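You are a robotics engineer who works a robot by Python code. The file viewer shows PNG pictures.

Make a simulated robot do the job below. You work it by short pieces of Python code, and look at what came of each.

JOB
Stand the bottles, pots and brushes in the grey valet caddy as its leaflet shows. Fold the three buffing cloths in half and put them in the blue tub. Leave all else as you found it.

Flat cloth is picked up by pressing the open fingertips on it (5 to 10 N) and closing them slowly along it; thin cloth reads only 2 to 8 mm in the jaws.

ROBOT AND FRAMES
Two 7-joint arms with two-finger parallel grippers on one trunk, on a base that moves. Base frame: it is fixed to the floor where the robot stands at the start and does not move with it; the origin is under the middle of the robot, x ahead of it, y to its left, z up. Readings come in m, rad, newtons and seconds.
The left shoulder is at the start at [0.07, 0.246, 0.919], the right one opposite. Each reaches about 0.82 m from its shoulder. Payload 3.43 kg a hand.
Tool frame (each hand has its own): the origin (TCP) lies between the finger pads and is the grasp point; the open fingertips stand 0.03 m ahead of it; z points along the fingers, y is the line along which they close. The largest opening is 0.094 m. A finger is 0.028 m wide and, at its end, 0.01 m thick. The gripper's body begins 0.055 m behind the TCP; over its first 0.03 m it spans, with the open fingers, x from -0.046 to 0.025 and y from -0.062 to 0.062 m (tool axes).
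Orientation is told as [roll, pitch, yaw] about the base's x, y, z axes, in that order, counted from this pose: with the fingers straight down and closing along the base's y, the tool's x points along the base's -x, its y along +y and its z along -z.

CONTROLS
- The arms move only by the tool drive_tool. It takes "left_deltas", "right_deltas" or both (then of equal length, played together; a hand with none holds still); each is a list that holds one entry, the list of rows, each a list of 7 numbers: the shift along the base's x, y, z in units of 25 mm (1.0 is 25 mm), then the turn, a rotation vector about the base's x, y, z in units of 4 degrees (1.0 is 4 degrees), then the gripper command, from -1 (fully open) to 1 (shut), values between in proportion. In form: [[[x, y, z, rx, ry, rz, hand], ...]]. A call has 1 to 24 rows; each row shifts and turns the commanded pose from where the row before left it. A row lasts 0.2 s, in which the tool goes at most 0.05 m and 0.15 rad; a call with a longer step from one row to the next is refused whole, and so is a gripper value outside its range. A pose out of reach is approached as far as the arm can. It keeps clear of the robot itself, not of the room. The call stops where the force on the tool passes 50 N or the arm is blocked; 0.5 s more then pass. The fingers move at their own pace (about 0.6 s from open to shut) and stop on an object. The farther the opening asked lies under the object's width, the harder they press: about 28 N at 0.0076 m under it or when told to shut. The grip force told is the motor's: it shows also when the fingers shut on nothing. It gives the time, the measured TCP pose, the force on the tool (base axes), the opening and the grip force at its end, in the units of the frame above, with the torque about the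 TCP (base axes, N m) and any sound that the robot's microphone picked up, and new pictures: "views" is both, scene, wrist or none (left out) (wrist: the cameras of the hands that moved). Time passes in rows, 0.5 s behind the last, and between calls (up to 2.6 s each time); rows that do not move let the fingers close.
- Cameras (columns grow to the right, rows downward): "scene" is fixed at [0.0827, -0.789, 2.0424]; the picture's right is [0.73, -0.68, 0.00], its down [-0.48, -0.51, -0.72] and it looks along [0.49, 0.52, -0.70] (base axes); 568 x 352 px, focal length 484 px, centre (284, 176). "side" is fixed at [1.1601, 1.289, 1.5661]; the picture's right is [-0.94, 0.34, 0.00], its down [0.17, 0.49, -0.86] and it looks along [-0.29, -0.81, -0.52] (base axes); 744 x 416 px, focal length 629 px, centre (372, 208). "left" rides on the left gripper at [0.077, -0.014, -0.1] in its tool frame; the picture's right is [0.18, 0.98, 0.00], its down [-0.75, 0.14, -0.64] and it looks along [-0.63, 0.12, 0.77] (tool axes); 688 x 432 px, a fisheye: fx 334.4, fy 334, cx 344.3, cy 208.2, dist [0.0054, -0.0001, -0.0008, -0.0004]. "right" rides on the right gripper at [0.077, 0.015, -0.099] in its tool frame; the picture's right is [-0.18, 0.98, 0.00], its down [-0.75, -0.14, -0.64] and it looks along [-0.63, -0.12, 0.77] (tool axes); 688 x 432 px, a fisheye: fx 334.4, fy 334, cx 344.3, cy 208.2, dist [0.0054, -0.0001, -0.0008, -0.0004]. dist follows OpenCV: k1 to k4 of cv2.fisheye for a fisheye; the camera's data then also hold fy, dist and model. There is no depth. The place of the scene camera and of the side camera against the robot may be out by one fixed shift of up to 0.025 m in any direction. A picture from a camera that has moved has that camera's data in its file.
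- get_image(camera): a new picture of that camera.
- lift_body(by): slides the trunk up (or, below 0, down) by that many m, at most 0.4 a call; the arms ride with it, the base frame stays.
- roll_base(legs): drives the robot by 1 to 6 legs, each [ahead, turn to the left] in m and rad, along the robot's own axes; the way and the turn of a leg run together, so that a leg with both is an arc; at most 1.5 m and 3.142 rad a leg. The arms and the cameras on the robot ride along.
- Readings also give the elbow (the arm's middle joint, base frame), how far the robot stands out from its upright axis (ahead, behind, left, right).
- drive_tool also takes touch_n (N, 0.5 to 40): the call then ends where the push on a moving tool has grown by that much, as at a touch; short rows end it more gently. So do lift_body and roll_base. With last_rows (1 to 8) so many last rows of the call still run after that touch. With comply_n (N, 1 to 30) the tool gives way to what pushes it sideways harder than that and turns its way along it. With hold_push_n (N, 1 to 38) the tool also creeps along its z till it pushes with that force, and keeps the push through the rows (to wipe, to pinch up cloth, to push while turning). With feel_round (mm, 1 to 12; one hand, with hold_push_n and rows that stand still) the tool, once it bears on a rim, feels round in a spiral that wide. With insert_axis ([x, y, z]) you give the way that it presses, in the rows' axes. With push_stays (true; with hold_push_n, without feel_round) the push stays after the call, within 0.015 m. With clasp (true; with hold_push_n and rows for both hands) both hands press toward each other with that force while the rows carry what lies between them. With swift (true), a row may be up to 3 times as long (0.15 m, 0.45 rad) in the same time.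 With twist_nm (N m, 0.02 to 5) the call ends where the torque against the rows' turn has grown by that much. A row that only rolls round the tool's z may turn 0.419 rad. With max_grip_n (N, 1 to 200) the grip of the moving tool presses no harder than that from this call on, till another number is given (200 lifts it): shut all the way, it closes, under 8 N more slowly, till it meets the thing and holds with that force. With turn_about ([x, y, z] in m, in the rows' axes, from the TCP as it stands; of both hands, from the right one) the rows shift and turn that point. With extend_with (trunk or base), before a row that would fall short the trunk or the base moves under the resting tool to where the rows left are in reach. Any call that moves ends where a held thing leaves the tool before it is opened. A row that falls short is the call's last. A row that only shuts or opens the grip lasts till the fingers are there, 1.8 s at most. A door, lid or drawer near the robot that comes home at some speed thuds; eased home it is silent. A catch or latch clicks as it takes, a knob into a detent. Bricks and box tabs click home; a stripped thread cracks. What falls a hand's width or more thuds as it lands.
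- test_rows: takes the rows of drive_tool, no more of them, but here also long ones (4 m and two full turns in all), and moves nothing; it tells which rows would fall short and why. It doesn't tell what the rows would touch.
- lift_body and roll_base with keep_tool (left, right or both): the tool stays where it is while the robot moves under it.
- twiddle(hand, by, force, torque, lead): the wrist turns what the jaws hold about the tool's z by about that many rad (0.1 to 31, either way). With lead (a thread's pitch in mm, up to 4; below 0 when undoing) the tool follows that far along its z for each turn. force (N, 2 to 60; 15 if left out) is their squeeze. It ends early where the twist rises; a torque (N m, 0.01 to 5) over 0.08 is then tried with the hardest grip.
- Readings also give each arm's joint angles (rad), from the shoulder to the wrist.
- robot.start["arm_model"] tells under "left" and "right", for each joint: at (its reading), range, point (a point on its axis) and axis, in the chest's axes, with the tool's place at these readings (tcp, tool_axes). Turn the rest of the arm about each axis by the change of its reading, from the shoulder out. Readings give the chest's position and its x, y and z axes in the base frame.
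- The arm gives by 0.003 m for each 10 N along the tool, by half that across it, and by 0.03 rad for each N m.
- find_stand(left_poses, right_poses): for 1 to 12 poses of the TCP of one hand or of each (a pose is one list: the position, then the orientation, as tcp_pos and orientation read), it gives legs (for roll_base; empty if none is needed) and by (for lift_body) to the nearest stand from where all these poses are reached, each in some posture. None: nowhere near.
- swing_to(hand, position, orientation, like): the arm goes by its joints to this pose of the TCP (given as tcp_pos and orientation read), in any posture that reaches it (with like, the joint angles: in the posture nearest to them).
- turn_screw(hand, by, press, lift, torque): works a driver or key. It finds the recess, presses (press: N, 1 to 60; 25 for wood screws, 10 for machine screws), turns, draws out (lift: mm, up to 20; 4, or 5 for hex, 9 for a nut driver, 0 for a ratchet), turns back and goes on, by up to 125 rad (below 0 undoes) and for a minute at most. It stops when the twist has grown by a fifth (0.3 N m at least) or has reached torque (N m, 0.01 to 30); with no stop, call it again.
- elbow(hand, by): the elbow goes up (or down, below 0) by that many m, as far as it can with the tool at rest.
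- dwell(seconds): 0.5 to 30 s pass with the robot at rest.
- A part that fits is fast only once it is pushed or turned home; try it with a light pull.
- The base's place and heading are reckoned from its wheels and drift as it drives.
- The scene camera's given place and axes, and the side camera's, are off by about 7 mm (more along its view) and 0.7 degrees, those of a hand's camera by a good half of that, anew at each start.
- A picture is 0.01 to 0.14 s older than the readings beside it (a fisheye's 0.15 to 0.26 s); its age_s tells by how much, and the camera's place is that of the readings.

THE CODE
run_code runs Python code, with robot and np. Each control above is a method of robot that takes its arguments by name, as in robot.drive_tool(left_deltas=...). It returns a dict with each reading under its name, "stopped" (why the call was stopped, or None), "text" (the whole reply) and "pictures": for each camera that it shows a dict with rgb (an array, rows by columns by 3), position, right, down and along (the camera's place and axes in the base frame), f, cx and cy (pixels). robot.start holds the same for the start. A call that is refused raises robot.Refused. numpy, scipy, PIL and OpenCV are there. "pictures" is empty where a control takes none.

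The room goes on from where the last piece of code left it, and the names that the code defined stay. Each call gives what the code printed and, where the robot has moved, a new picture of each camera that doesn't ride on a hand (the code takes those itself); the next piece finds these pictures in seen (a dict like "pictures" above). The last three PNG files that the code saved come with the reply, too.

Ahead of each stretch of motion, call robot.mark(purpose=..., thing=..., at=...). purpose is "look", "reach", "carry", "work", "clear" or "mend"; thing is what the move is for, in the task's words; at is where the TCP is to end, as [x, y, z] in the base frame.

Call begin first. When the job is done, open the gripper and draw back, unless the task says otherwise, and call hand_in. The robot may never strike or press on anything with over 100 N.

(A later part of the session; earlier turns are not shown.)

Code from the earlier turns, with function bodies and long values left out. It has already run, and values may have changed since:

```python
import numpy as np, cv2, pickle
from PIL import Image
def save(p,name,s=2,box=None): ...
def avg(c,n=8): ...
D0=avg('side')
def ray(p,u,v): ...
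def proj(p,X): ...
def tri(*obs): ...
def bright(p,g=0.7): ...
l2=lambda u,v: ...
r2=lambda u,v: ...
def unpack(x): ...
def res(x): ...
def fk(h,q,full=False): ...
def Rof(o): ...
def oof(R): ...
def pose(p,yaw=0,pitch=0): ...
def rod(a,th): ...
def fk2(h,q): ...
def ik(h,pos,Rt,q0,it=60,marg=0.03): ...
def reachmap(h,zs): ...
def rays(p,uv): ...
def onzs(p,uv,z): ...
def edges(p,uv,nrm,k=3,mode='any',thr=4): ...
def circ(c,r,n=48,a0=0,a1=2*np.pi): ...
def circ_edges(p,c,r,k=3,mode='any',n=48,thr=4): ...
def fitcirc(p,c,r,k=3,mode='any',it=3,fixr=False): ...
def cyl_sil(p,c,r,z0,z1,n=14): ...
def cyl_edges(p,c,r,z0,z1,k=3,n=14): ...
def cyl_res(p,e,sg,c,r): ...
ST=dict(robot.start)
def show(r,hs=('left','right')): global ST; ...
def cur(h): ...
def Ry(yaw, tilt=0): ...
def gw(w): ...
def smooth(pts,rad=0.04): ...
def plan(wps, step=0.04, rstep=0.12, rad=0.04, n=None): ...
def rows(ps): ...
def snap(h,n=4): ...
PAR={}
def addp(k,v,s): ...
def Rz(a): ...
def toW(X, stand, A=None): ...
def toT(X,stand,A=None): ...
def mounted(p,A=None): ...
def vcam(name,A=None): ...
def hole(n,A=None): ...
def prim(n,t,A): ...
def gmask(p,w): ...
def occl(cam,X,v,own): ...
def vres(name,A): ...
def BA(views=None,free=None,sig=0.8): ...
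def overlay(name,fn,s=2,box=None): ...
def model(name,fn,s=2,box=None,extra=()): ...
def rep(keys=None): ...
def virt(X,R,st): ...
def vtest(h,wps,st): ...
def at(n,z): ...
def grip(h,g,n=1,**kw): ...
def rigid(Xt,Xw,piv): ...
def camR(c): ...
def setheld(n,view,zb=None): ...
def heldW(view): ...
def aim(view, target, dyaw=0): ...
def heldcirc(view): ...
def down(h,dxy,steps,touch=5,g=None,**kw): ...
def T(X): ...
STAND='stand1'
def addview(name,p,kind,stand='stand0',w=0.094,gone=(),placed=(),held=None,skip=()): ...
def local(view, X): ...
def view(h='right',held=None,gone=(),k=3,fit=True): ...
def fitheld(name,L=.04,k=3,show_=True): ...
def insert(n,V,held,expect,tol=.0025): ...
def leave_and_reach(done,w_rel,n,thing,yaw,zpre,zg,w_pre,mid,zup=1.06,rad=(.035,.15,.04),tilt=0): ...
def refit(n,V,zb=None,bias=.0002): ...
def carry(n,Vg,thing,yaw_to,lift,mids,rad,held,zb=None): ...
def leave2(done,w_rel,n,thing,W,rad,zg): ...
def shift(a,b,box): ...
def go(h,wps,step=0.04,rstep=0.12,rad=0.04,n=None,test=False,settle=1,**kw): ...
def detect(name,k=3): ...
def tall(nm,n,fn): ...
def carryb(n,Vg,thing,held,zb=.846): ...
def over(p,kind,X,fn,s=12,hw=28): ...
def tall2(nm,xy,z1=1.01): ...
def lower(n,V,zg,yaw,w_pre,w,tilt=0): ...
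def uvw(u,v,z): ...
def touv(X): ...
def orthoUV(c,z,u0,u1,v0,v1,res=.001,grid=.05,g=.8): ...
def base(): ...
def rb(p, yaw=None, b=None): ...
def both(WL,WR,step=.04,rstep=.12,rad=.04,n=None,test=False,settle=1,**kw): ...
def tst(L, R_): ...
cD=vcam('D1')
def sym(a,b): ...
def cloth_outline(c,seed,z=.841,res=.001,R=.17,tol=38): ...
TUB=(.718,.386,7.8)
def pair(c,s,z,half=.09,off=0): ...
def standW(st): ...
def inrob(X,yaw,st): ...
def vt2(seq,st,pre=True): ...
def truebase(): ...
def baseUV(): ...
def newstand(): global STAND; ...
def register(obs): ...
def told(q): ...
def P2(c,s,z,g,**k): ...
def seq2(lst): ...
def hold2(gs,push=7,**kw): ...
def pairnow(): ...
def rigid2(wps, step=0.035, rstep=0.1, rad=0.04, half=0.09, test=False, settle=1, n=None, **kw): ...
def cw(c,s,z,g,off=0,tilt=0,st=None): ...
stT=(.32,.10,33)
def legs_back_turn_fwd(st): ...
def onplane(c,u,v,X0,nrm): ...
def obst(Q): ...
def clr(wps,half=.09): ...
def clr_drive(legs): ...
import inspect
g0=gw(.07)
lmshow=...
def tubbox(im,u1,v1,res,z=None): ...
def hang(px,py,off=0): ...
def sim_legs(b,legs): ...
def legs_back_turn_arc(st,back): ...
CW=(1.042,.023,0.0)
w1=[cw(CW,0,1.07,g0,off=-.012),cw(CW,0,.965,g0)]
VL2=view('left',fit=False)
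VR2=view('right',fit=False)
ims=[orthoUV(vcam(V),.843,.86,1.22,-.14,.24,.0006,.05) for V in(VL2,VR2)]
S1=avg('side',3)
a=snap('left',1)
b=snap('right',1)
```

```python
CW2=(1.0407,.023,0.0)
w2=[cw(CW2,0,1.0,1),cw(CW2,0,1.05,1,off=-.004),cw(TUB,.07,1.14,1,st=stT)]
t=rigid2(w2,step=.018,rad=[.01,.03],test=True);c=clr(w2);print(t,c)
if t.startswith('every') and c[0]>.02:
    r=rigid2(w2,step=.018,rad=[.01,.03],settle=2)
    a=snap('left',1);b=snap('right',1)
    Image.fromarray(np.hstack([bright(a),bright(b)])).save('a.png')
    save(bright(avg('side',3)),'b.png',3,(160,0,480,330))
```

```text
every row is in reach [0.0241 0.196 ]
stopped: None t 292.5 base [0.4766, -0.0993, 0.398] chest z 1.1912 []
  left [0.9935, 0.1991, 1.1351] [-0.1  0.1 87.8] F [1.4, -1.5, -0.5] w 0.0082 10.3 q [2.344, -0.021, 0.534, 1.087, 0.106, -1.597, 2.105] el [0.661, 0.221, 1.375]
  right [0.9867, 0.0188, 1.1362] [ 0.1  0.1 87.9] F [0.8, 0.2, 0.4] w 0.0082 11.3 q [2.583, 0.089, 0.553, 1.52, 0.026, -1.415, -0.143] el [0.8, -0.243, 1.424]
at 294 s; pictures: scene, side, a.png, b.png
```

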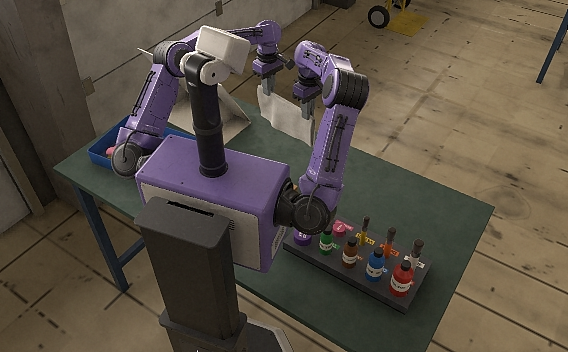

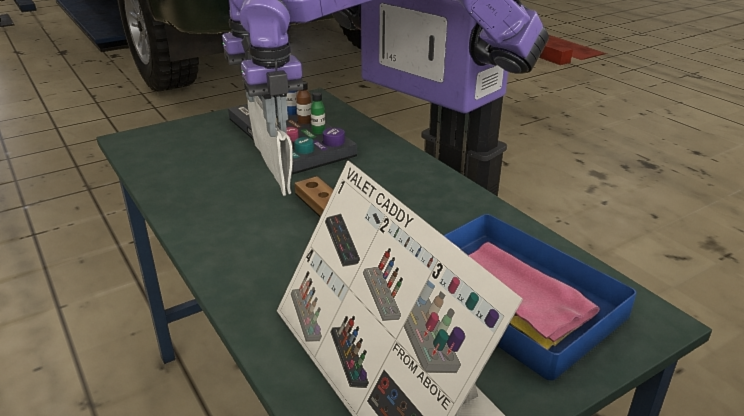

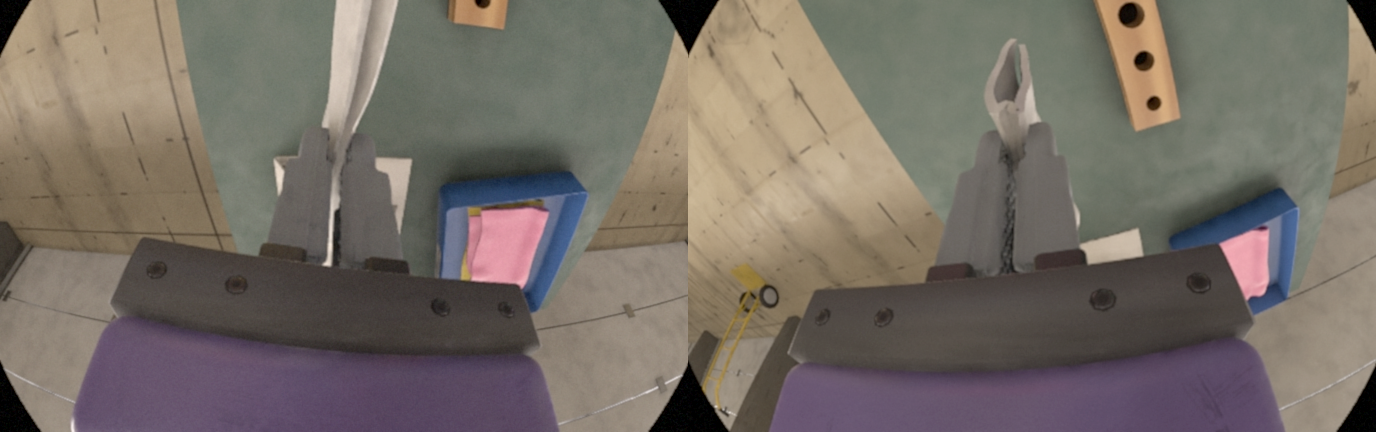

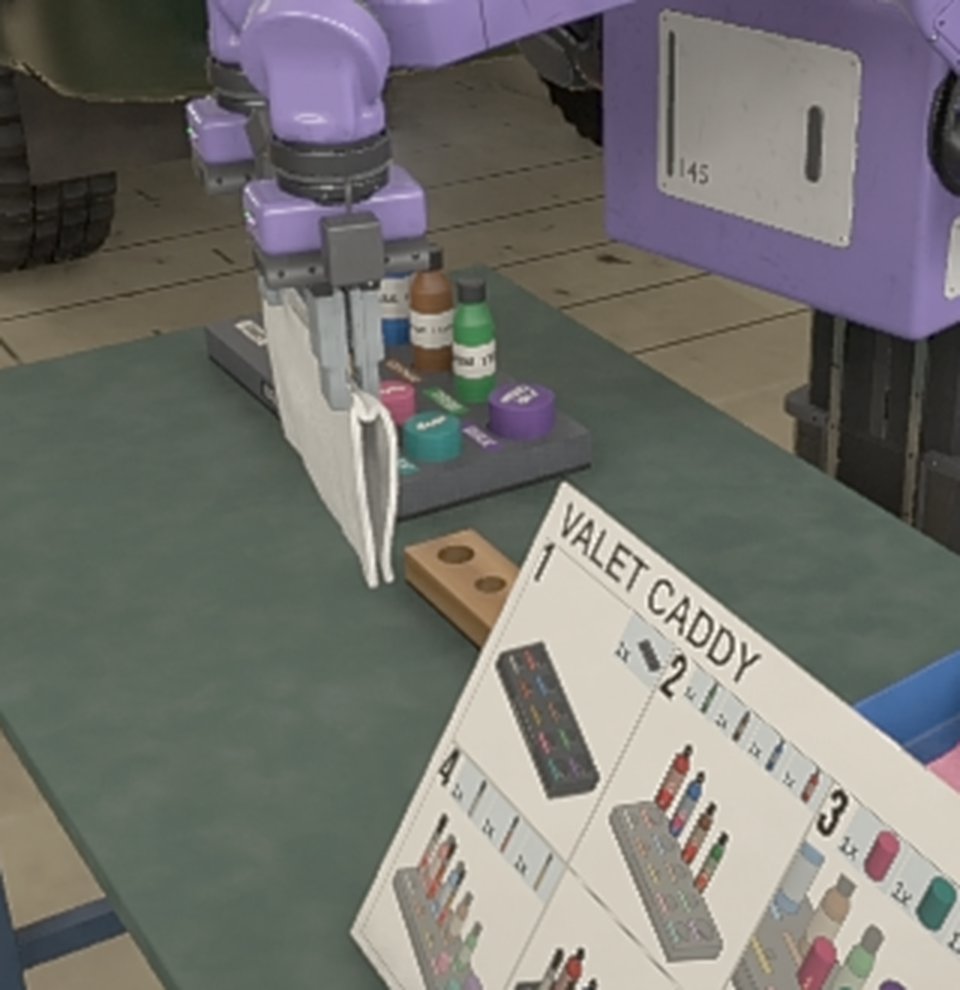

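```python
stT2=(.315,.09,33)
for bk in(.3,.35,.4,.45,.5):
    l=legs_back_turn_arc(stT2,bk);print(np.round(l,3).tolist(),clr_drive(l))
l=legs_back_turn_fwd(stT2);print(l,clr_drive(l))
```

```text
[[-0.3, 0.0], [0.0, 1.458], [0.411, -1.124]] (array([0.0873, 0.1633]), array([ 0.315,  0.09 , 33.   ]))
[[-0.35, 0.0], [0.0, 1.273], [0.439, -0.939]] (array([0.0873, 0.1545]), array([ 0.315,  0.09 , 33.   ]))
[[-0.4, 0.0], [0.0, 1.116], [0.471, -0.782]] (array([0.0873, 0.1504]), array([ 0.315,  0.09 , 33.   ]))
[[-0.45, 0.0], [0.0, 0.983], [0.506, -0.649]] (array([0.0873, 0.1503]), array([ 0.315,  0.09 , 33.   ]))
[[-0.5, 0.0], [0.0, 0.869], [0.544, -0.535]] (array([0.0873, 0.1508]), array([ 0.315,  0.09 , 33.   ]))
[[-0.9329997926982391, 0], [0, 0.3342876062432456], [0.9276877850933756, 0]] (array([0.0873, 0.1509]), array([ 0.315,  0.09 , 33.   ]))
at 294 s; pictures: none, as the robot has not moved
```

```python
legs=legs_back_turn_arc(stT2,.42)
robot.mark(purpose='carry',thing='white buffing cloth',at=[float(x) for x in P2(TUB,-.038,.912,1,off=-.008)[1][0]])
r=robot.roll_base(legs=legs);show(r)
newstand();show(robot.dwell(seconds=.5));print(baseUV(),PAR[STAND])
VL=view('left',fit=False);VR=view('right',fit=False)
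lmshow(VL,'a.png');lmshow(VR,'b.png')
```

```text
stopped: None t 301.4 base [0.3045, 0.156, 0.724] chest z 1.1913 []
  left [0.697, 0.6041, 1.1363] [  0.    0.2 106.3] F [0.4, -0.8, -0.7] w 0.0078 8.9 q [2.342, -0.023, 0.532, 1.086, 0.11, -1.602, 2.101] el [0.378, 0.519, 1.375]
  right [0.7484, 0.4316, 1.1373] [ -0.3   0.  106.6] F [0.9, 0.9, -0.1] w 0.0078 9.9 q [2.588, 0.087, 0.553, 1.525, 0.024, -1.408, -0.143] el [0.658, 0.124, 1.425]
stopped: None t 302.3 base [0.3045, 0.156, 0.724] chest z 1.1912 []
  left [0.6993, 0.605, 1.135] [  0.1   0.2 106.4] F [1.0, 0.1, -0.1] w 0.0078 8.9 q [2.342, -0.023, 0.532, 1.084, 0.112, -1.602, 2.101] el [0.378, 0.519, 1.375]
  right [0.7508, 0.4326, 1.1359] [ -0.1   0.  106.5] F [0.1, 0.0, -0.1] w 0.0078 10.3 q [2.587, 0.087, 0.552, 1.525, 0.024, -1.408, -0.141] el [0.658, 0.124, 1.424]
[ 0.3126  0.087  32.5252] [-0.02    0.0001  0.0741  0.0011]
L63 tFL [562. 247.]
L63 tNL [945. 313.]
L63 TNL [966. 400.]
R64 wFL [112.   7.]
R64 tFL [681. 488.]
R64 tFR [543.   5.]
R64 tNL [996. 441.]
R64 TNL [1045.  466.]
at 303 s; pictures: scene, side, a.png, b.png
```

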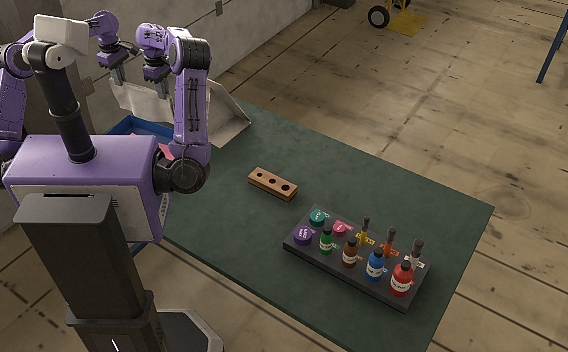

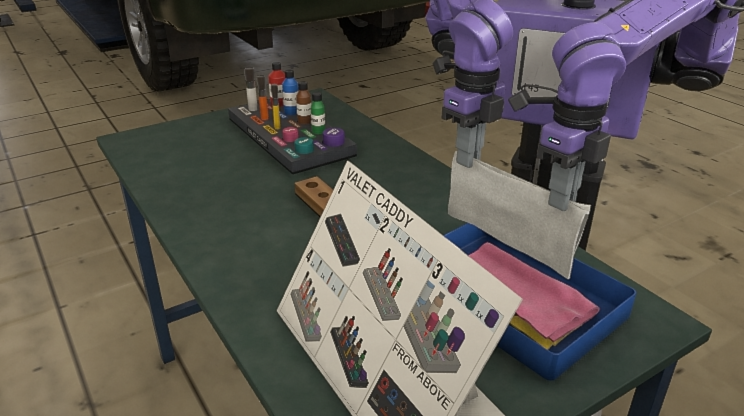

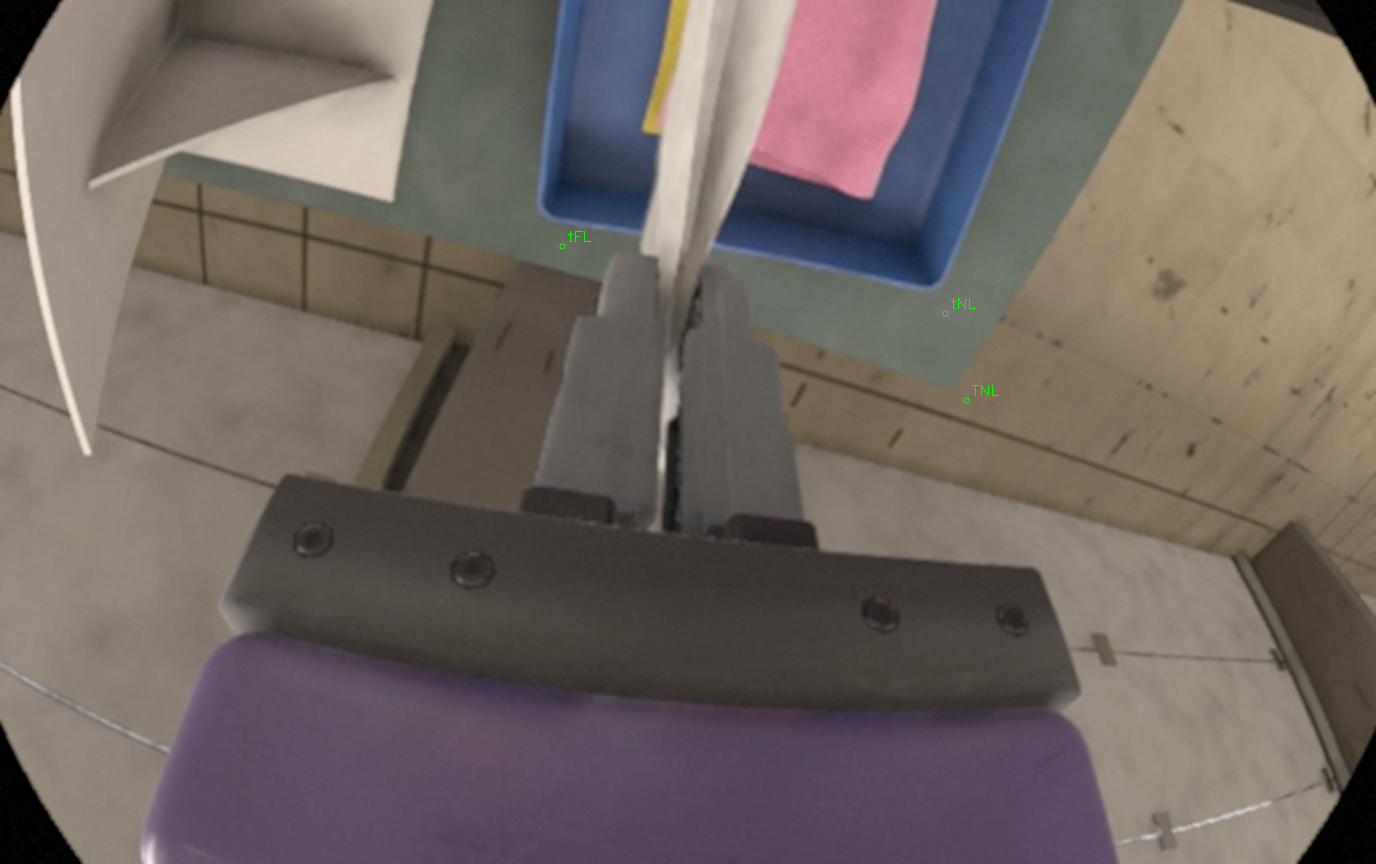

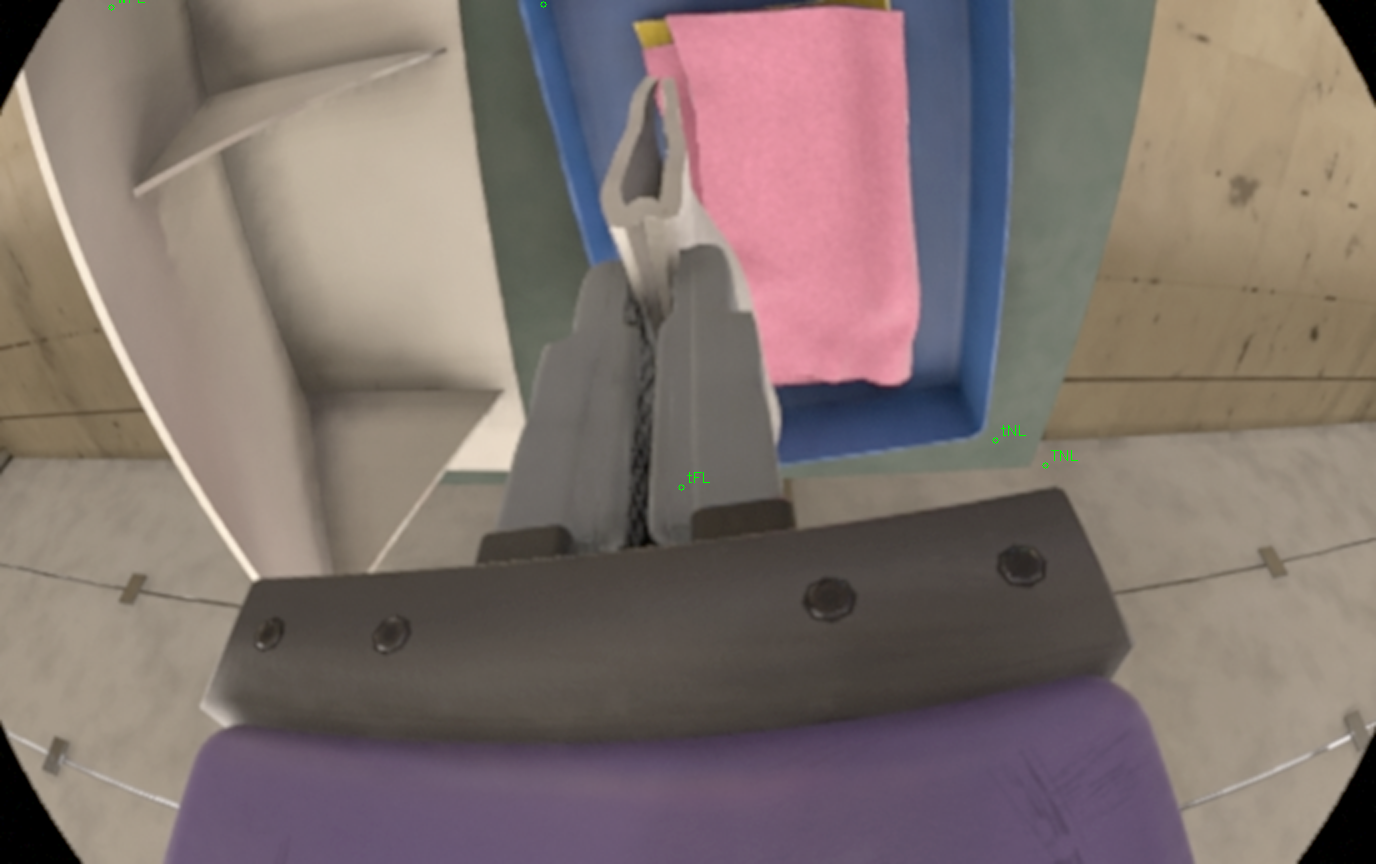

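```python
register([(VL,'tFL',(537,219)),(VL,'tNL',(941,292)),(VL,'TNL',(950,387)),(VR,'tNL',(984,435)),(VR,'TNL',(1031,466))])
ims=[tubbox(orthoUV(vcam(V),.8955,.46,.98,.16,.64,.0007,.05),.98,.64,.0007) for V in(VL,VR)]
Image.fromarray(np.hstack(ims)).save('a.png')
p=avg('side',3);im=cv2.resize(bright(p),None,fx=3,fy=3,interpolation=cv2.INTER_CUBIC)
for h in('left','right'):
    P,R=cur(h)
    X=toW(np.array([P+R@o for o in([.01,.0125,.03],[-.01,.0125,.03],[.01,-.0125,.03],[-.01,-.0125,.03],[0,0,0])]),STAND)
    for q in proj(cD,X)*3: cv2.circle(im,(int(q[0]),int(q[1])),3,(0,255,0),1)
Image.fromarray(im[150:1150,1200:2200]).save('b.png')
print(touv(toW(cur('left')[0],STAND)),touv(toW(cur('right')[0],STAND)))
```

```text
stand [-0.0196 -0.0008  0.106 ] was [-0.02    0.0001  0.0741  0.0011] res mm [ 2.   2.7 -2.3 -5.1  4.8 -1.2 -2.8  0.5 -1.8  3.1]
[ 0.3128  0.0861 34.3575]
[0.7603 0.4826 1.1361] [0.79   0.3052 1.137 ]
at 303 s; pictures: a.png, b.png
```

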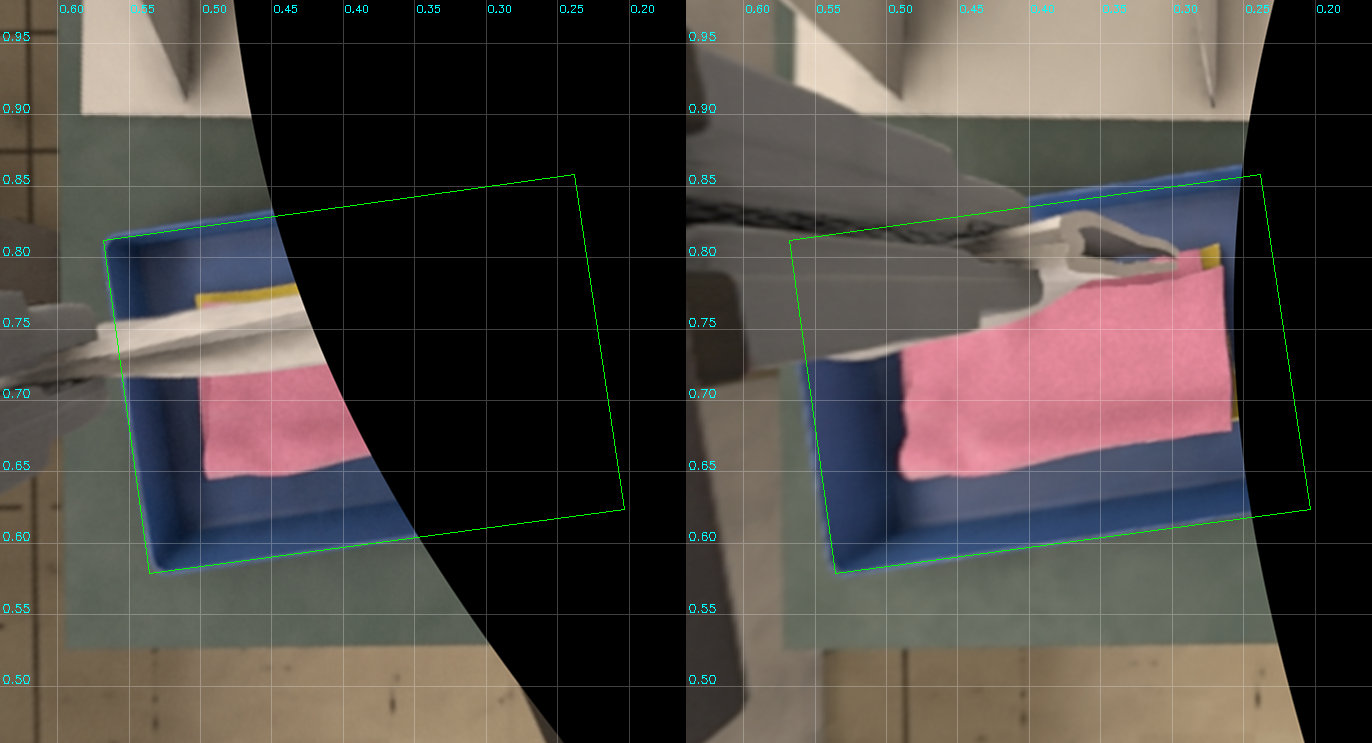

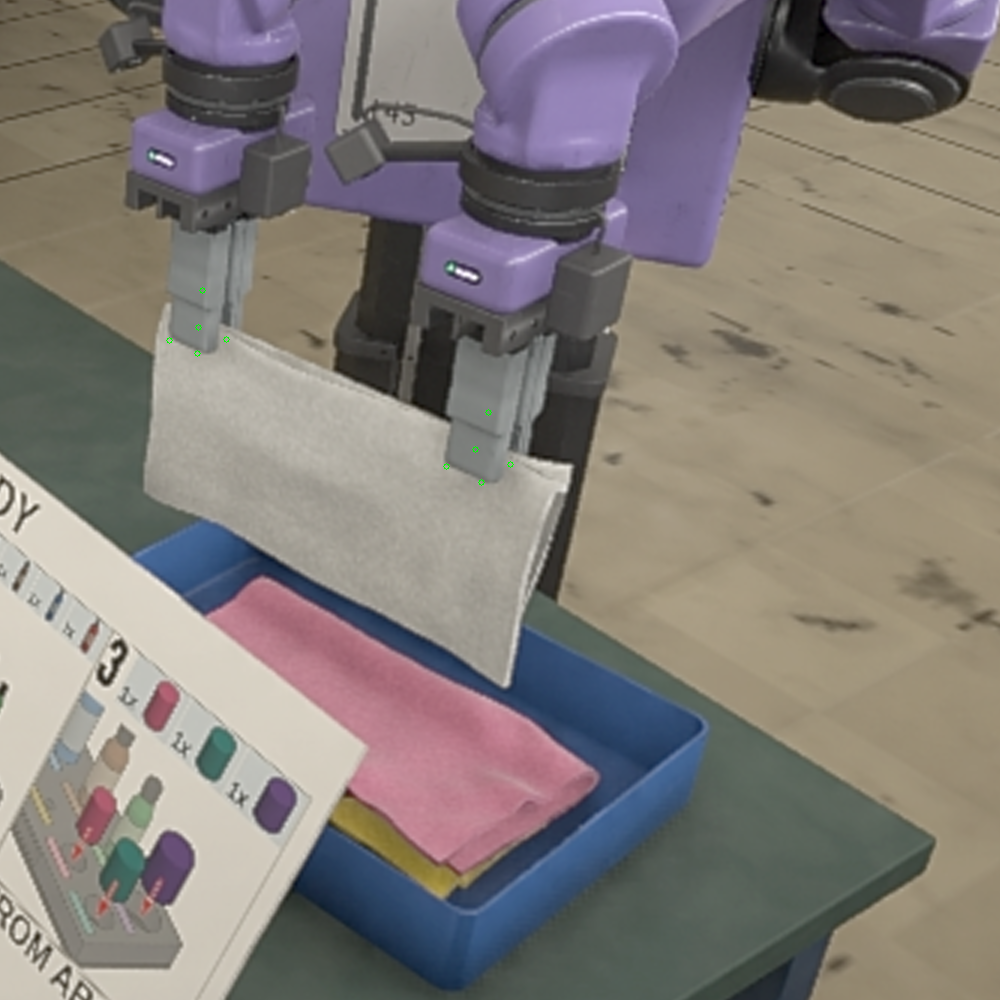

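```python
Pl=toW(cur('left')[0],STAND);Pr=toW(cur('right')[0],STAND);d=(Pl-Pr);d[2]=0;d/=np.linalg.norm(d);nrm=np.array([d[1],-d[0],0])
for nm,px,py,off in(('R',146,493,.003),('mid',300,568,.003),('L',506,686,.003),('topL',565,470,0),('topR',165,312,0)):print(nm,hang(px,py,off))
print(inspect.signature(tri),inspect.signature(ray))
def tri2(obs):
    A=np.zeros((3,3));b=np.zeros(3)
    for c,(u,v) in obs:
        dn=np.array(ray(c,u,v)).ravel()[-3:];dn=dn/np.linalg.norm(dn);M=np.eye(3)-np.outer(dn,dn);A+=M;b+=M@np.array(c['position'])
    return np.linalg.solve(A,b)
sp=lambda px,py:((px+1200)/3,(py+150)/3)
print('pink fold left',touv(tri2([(vcam(VL),(872/2,197/2)),(vcam(VR),(908/2,382/2)),(cD,sp(597,773))])))
print('pink fold right',touv(tri2([(vcam(VR),(902/2,11/2)),(cD,sp(258,577))])))
print('yellow far left',touv(tri2([(vcam(VL),(644/2,131/2)),(cD,sp(446,893))])))
```

```text
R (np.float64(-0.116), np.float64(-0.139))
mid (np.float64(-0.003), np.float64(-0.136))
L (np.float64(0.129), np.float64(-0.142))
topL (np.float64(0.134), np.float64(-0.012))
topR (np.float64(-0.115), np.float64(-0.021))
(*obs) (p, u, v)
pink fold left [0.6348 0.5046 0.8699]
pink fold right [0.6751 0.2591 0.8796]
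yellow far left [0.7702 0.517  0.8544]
at 303 s; pictures: none, as the robot has not moved
```

```python
o=-.007
wl=[cw(TUB,.080,1.06,1,off=o),cw(TUB,.082,1.012,1,off=o),cw(TUB,.048,.985,1,off=o),cw(TUB,-.026,.913,1,off=o),cw(TUB,-.033,.912,1,off=o)]
t=rigid2(wl,step=.014,rad=[.03,.012,.02,.004],settle=2,test=True);c=clr(wl);print(t,c)
if t.startswith('every') and c[0]>.03:
    robot.mark(purpose='carry',thing='white buffing cloth',at=[float(x) for x in P2(TUB,-.033,.912,1,off=o)[1][0]])
    r=rigid2(wl,step=.014,rad=[.03,.012,.02,.004],settle=2)
    a=snap('left',1);b=snap('right',1)
    Image.fromarray(np.hstack([bright(a),bright(b)])).save('a.png')
    save(bright(avg('side',3)),'b.png',4,(420,170,660,390))
```

```text
every row is in reach [0.0609 0.4462]
stopped: None t 308.1 base [0.3045, 0.156, 0.724] chest z 1.1911 []
  left [0.6155, 0.5751, 0.9108] [ -0.1   0.2 104.9] F [1.8, -1.2, 0.0] w 0.008 8.6 q [2.229, -0.01, 0.372, 1.644, -0.262, -0.778, 1.923] el [0.389, 0.538, 1.346]
  right [0.662, 0.4012, 0.9113] [  0.   -0.1 104.9] F [0.7, 0.8, 0.3] w 0.0078 9.7 q [2.361, -0.162, 0.469, 1.874, -0.272, -0.625, -0.122] el [0.645, 0.206, 1.374]
at 308 s; pictures: scene, side, a.png, b.png
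```

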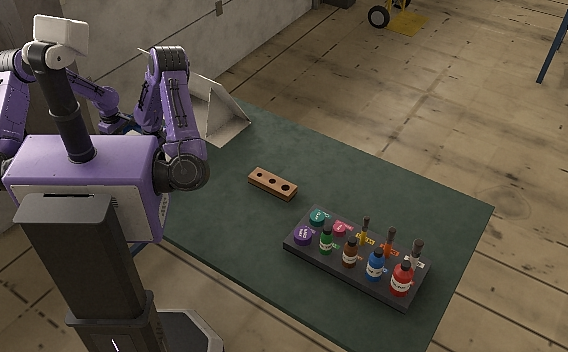

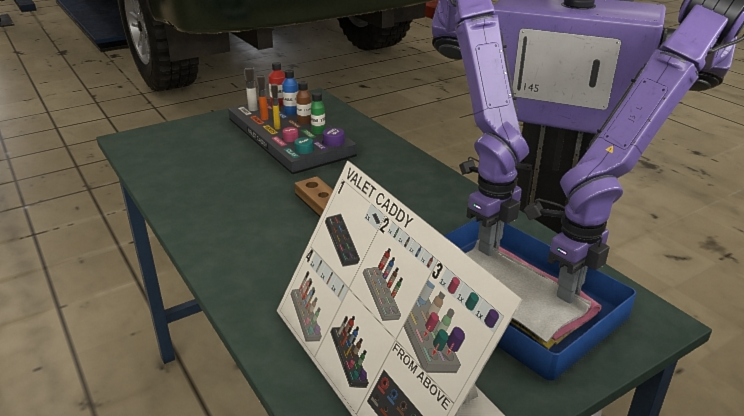

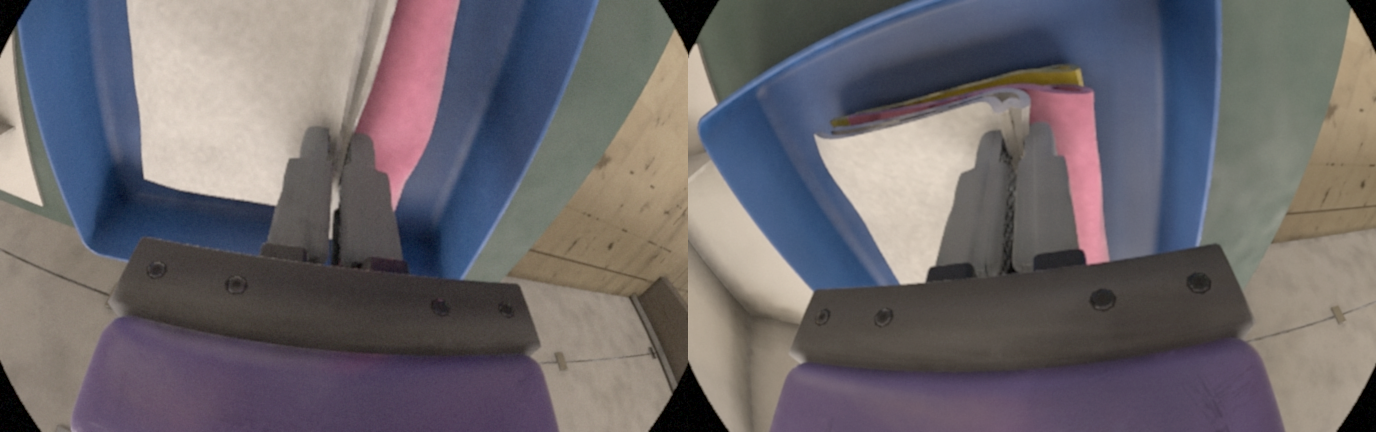

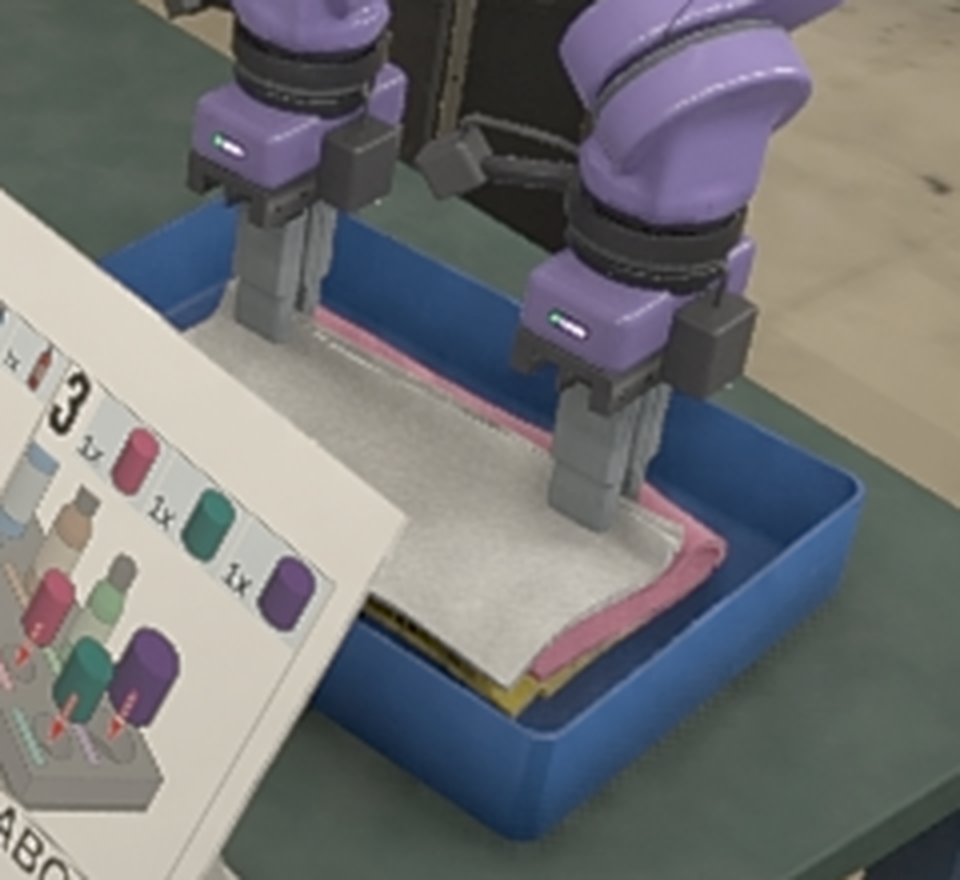

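```python
robot.mark(purpose='clear',thing='white buffing cloth',at=[float(x) for x in P2(TUB,-.09,1.12,1,off=o)[1][0]])
r=rigid2([cw(TUB,-.049,.914,gw(.04),off=o)],n=3,settle=1)
a=snap('left',1);b=snap('right',1)
Image.fromarray(np.hstack([bright(a),bright(b)])).save('a.png')
save(bright(avg('side',3)),'b.png',4,(420,170,660,390))
```

```text
stopped: None t 309.2 base [0.3045, 0.156, 0.724] chest z 1.1911 []
  left [0.6006, 0.5719, 0.9136] [  0.   -0.1 104.9] F [1.0, 0.0, 0.0] w 0.0399 0.0 q [2.269, -0.003, 0.36, 1.714, -0.272, -0.744, 1.923] el [0.382, 0.536, 1.356]
  right [0.6473, 0.3972, 0.9126] [  0.   -0.1 105. ] F [0.1, -0.2, 0.0] w 0.0397 0.1 q [2.388, -0.183, 0.489, 1.911, -0.269, -0.604, -0.101] el [0.636, 0.207, 1.379]
at 309 s; pictures: scene, side, a.png, b.png
```

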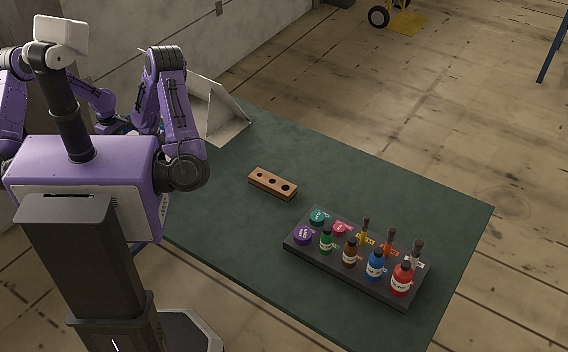

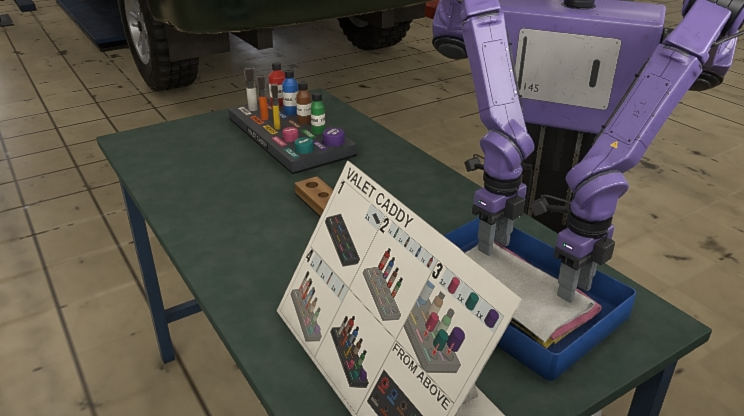

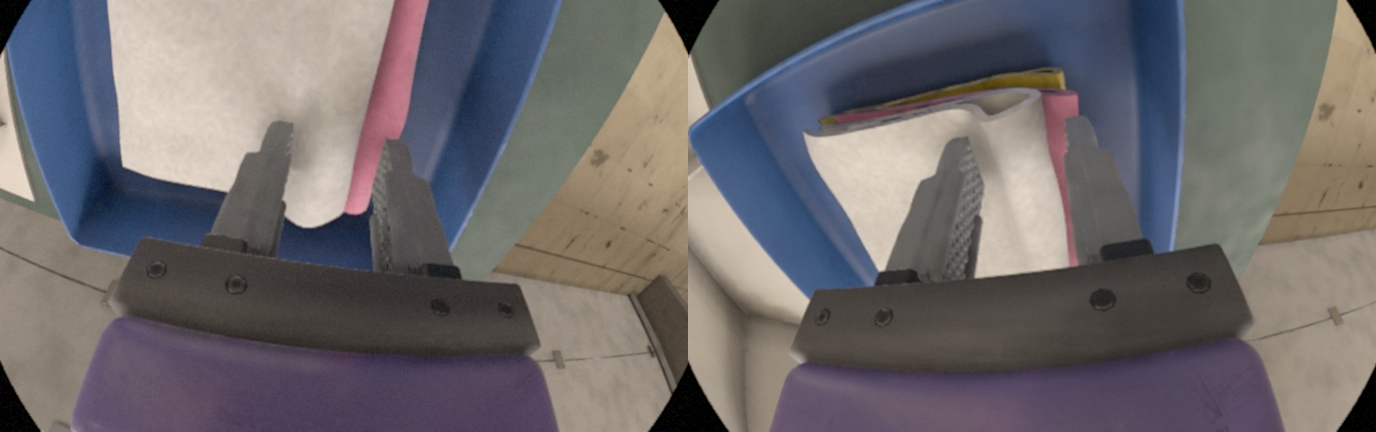

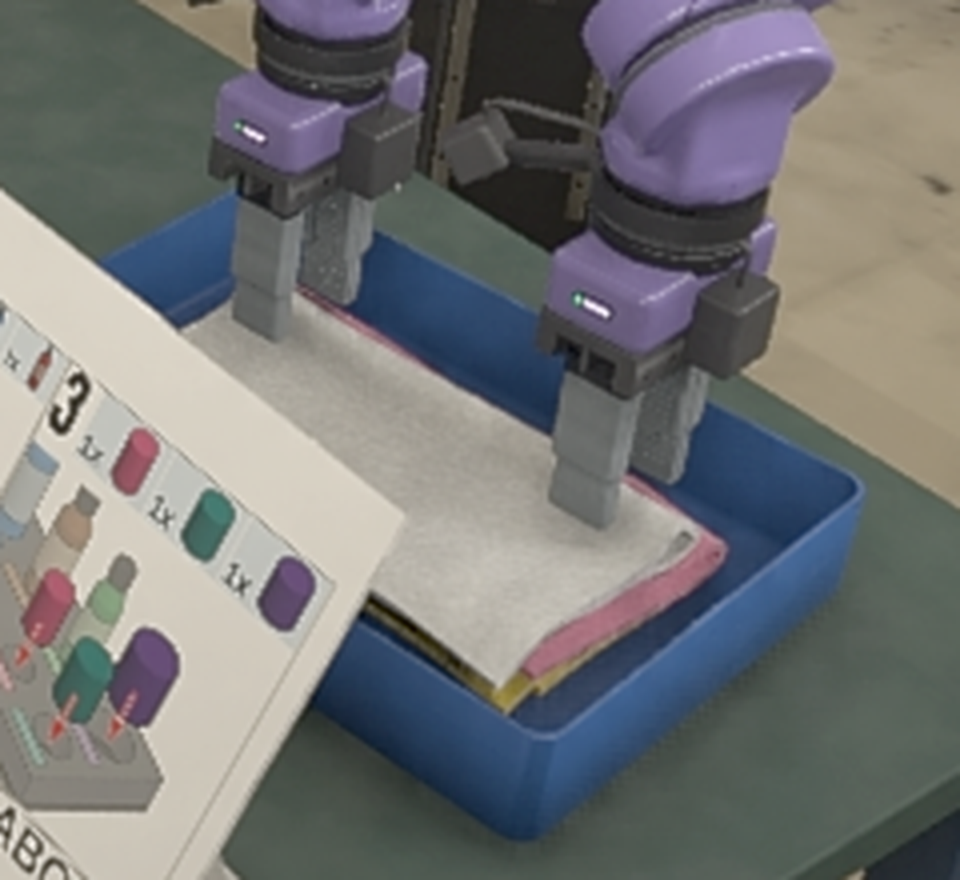

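```python
wf=[cw(TUB,-.049,.97,gw(.04),off=o),cw(TUB,-.049,1.03,gw(.06),off=o),cw(TUB,-.075,1.15,-1,off=o)]
t=rigid2(wf,step=.03,rad=[.01,.04],test=True);print(t,clr(wf))
if t.startswith('every'):
    r=rigid2(wf,step=.03,rad=[.01,.04],settle=2)
    VL=view('left',fit=False);VR=view('right',fit=False)
    ims=[orthoUV(vcam(V),.878,.56,.88,.20,.57,.00055,.05) for V in(VL,VR)]
    Image.fromarray(np.hstack(ims)).save('a.png')
    S9=avg('side',6);save(bright(S9),'b.png',5,(440,205,650,380))
    save(bright(S9),'c.png',6,(215,50,375,185))
```

```text
every row is in reach [0.1672 0.4446]
stopped: None t 311.9 base [0.3045, 0.156, 0.724] chest z 1.1915 []
  left [0.5752, 0.5649, 1.1485] [ -0.1   0.  104.8] F [0.8, -0.1, -0.3] w 0.0939 0.1 q [2.775, 0.183, 0.476, 1.759, 0.03, -1.354, 2.039] el [0.265, 0.5, 1.45]
  right [0.6216, 0.3913, 1.1488] [ -0.1   0.  104.8] F [0.5, 0.3, -0.1] w 0.0939 0.1 q [2.791, 0.161, 0.784, 1.892, -0.023, -1.337, 0.175] el [0.627, 0.076, 1.456]
at 312 s; pictures: scene, side, a.png, b.png, c.png
```

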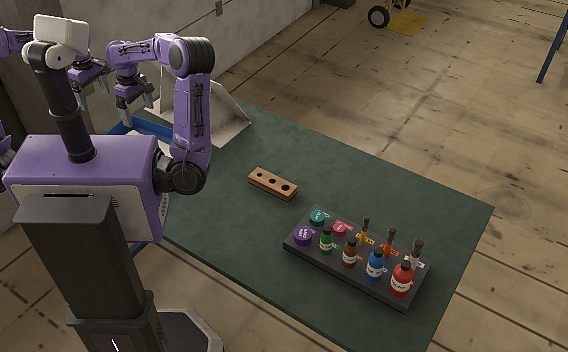

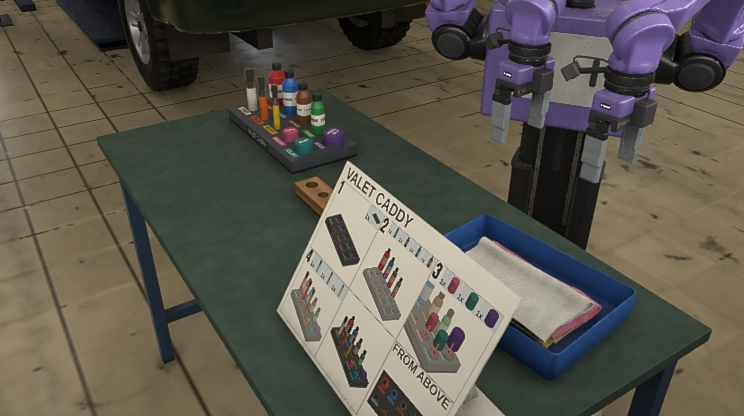

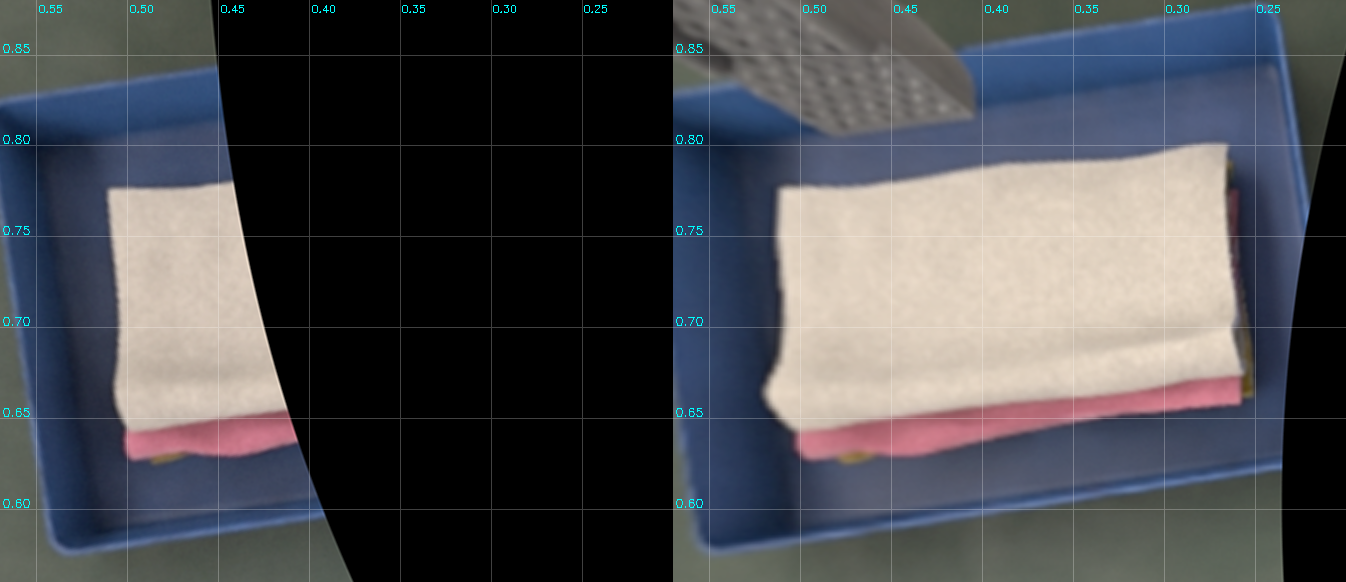

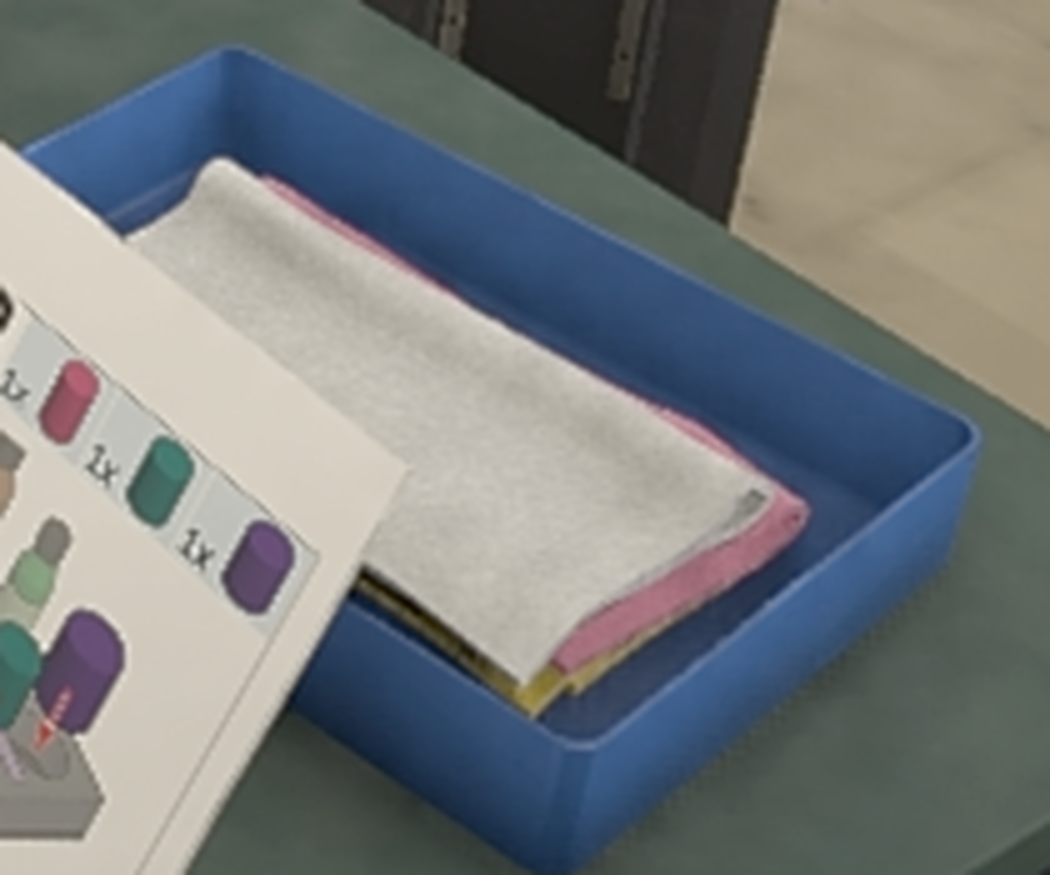

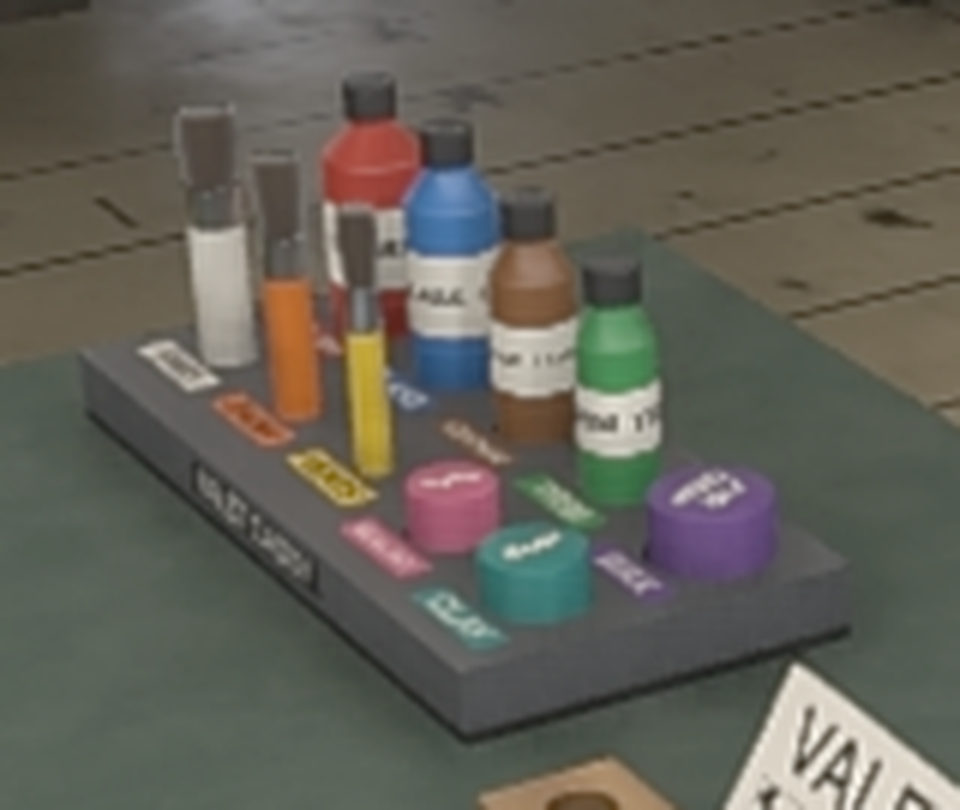

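```python
A=bright(D0) if isinstance(D0,dict) else D0
B=bright(S9)
Image.fromarray(np.vstack([cv2.resize(A,None,fx=1.6,fy=1.6,interpolation=cv2.INTER_CUBIC),cv2.resize(B,None,fx=1.6,fy=1.6,interpolation=cv2.INTER_CUBIC)])).save('a.png')
for nm,box in(('leaflet',(320,200,500,380)),('tub',(560,290,640,380)),('brush stand',(292,182,325,212)),('caddy',(228,115,300,172))):
    try: print(nm,shift(D0,S9,box))
    except Exception as e: print(nm,e)
save(bright(S9),'b.png',4,(270,155,530,416))
save(bright(avg('scene',6)),'c.png',6,(240,160,445,320))
```

```text
leaflet (0.956, array([-0.6548,  0.0978], dtype=float32))
tub (0.681, array([ 3.4372, -3.745 ], dtype=float32))
brush stand (0.883, array([5.0346, 5.1021], dtype=float32))
caddy (0.462, array([-0.3658,  0.4618], dtype=float32))
at 312 s; pictures: a.png, b.png, c.png
```

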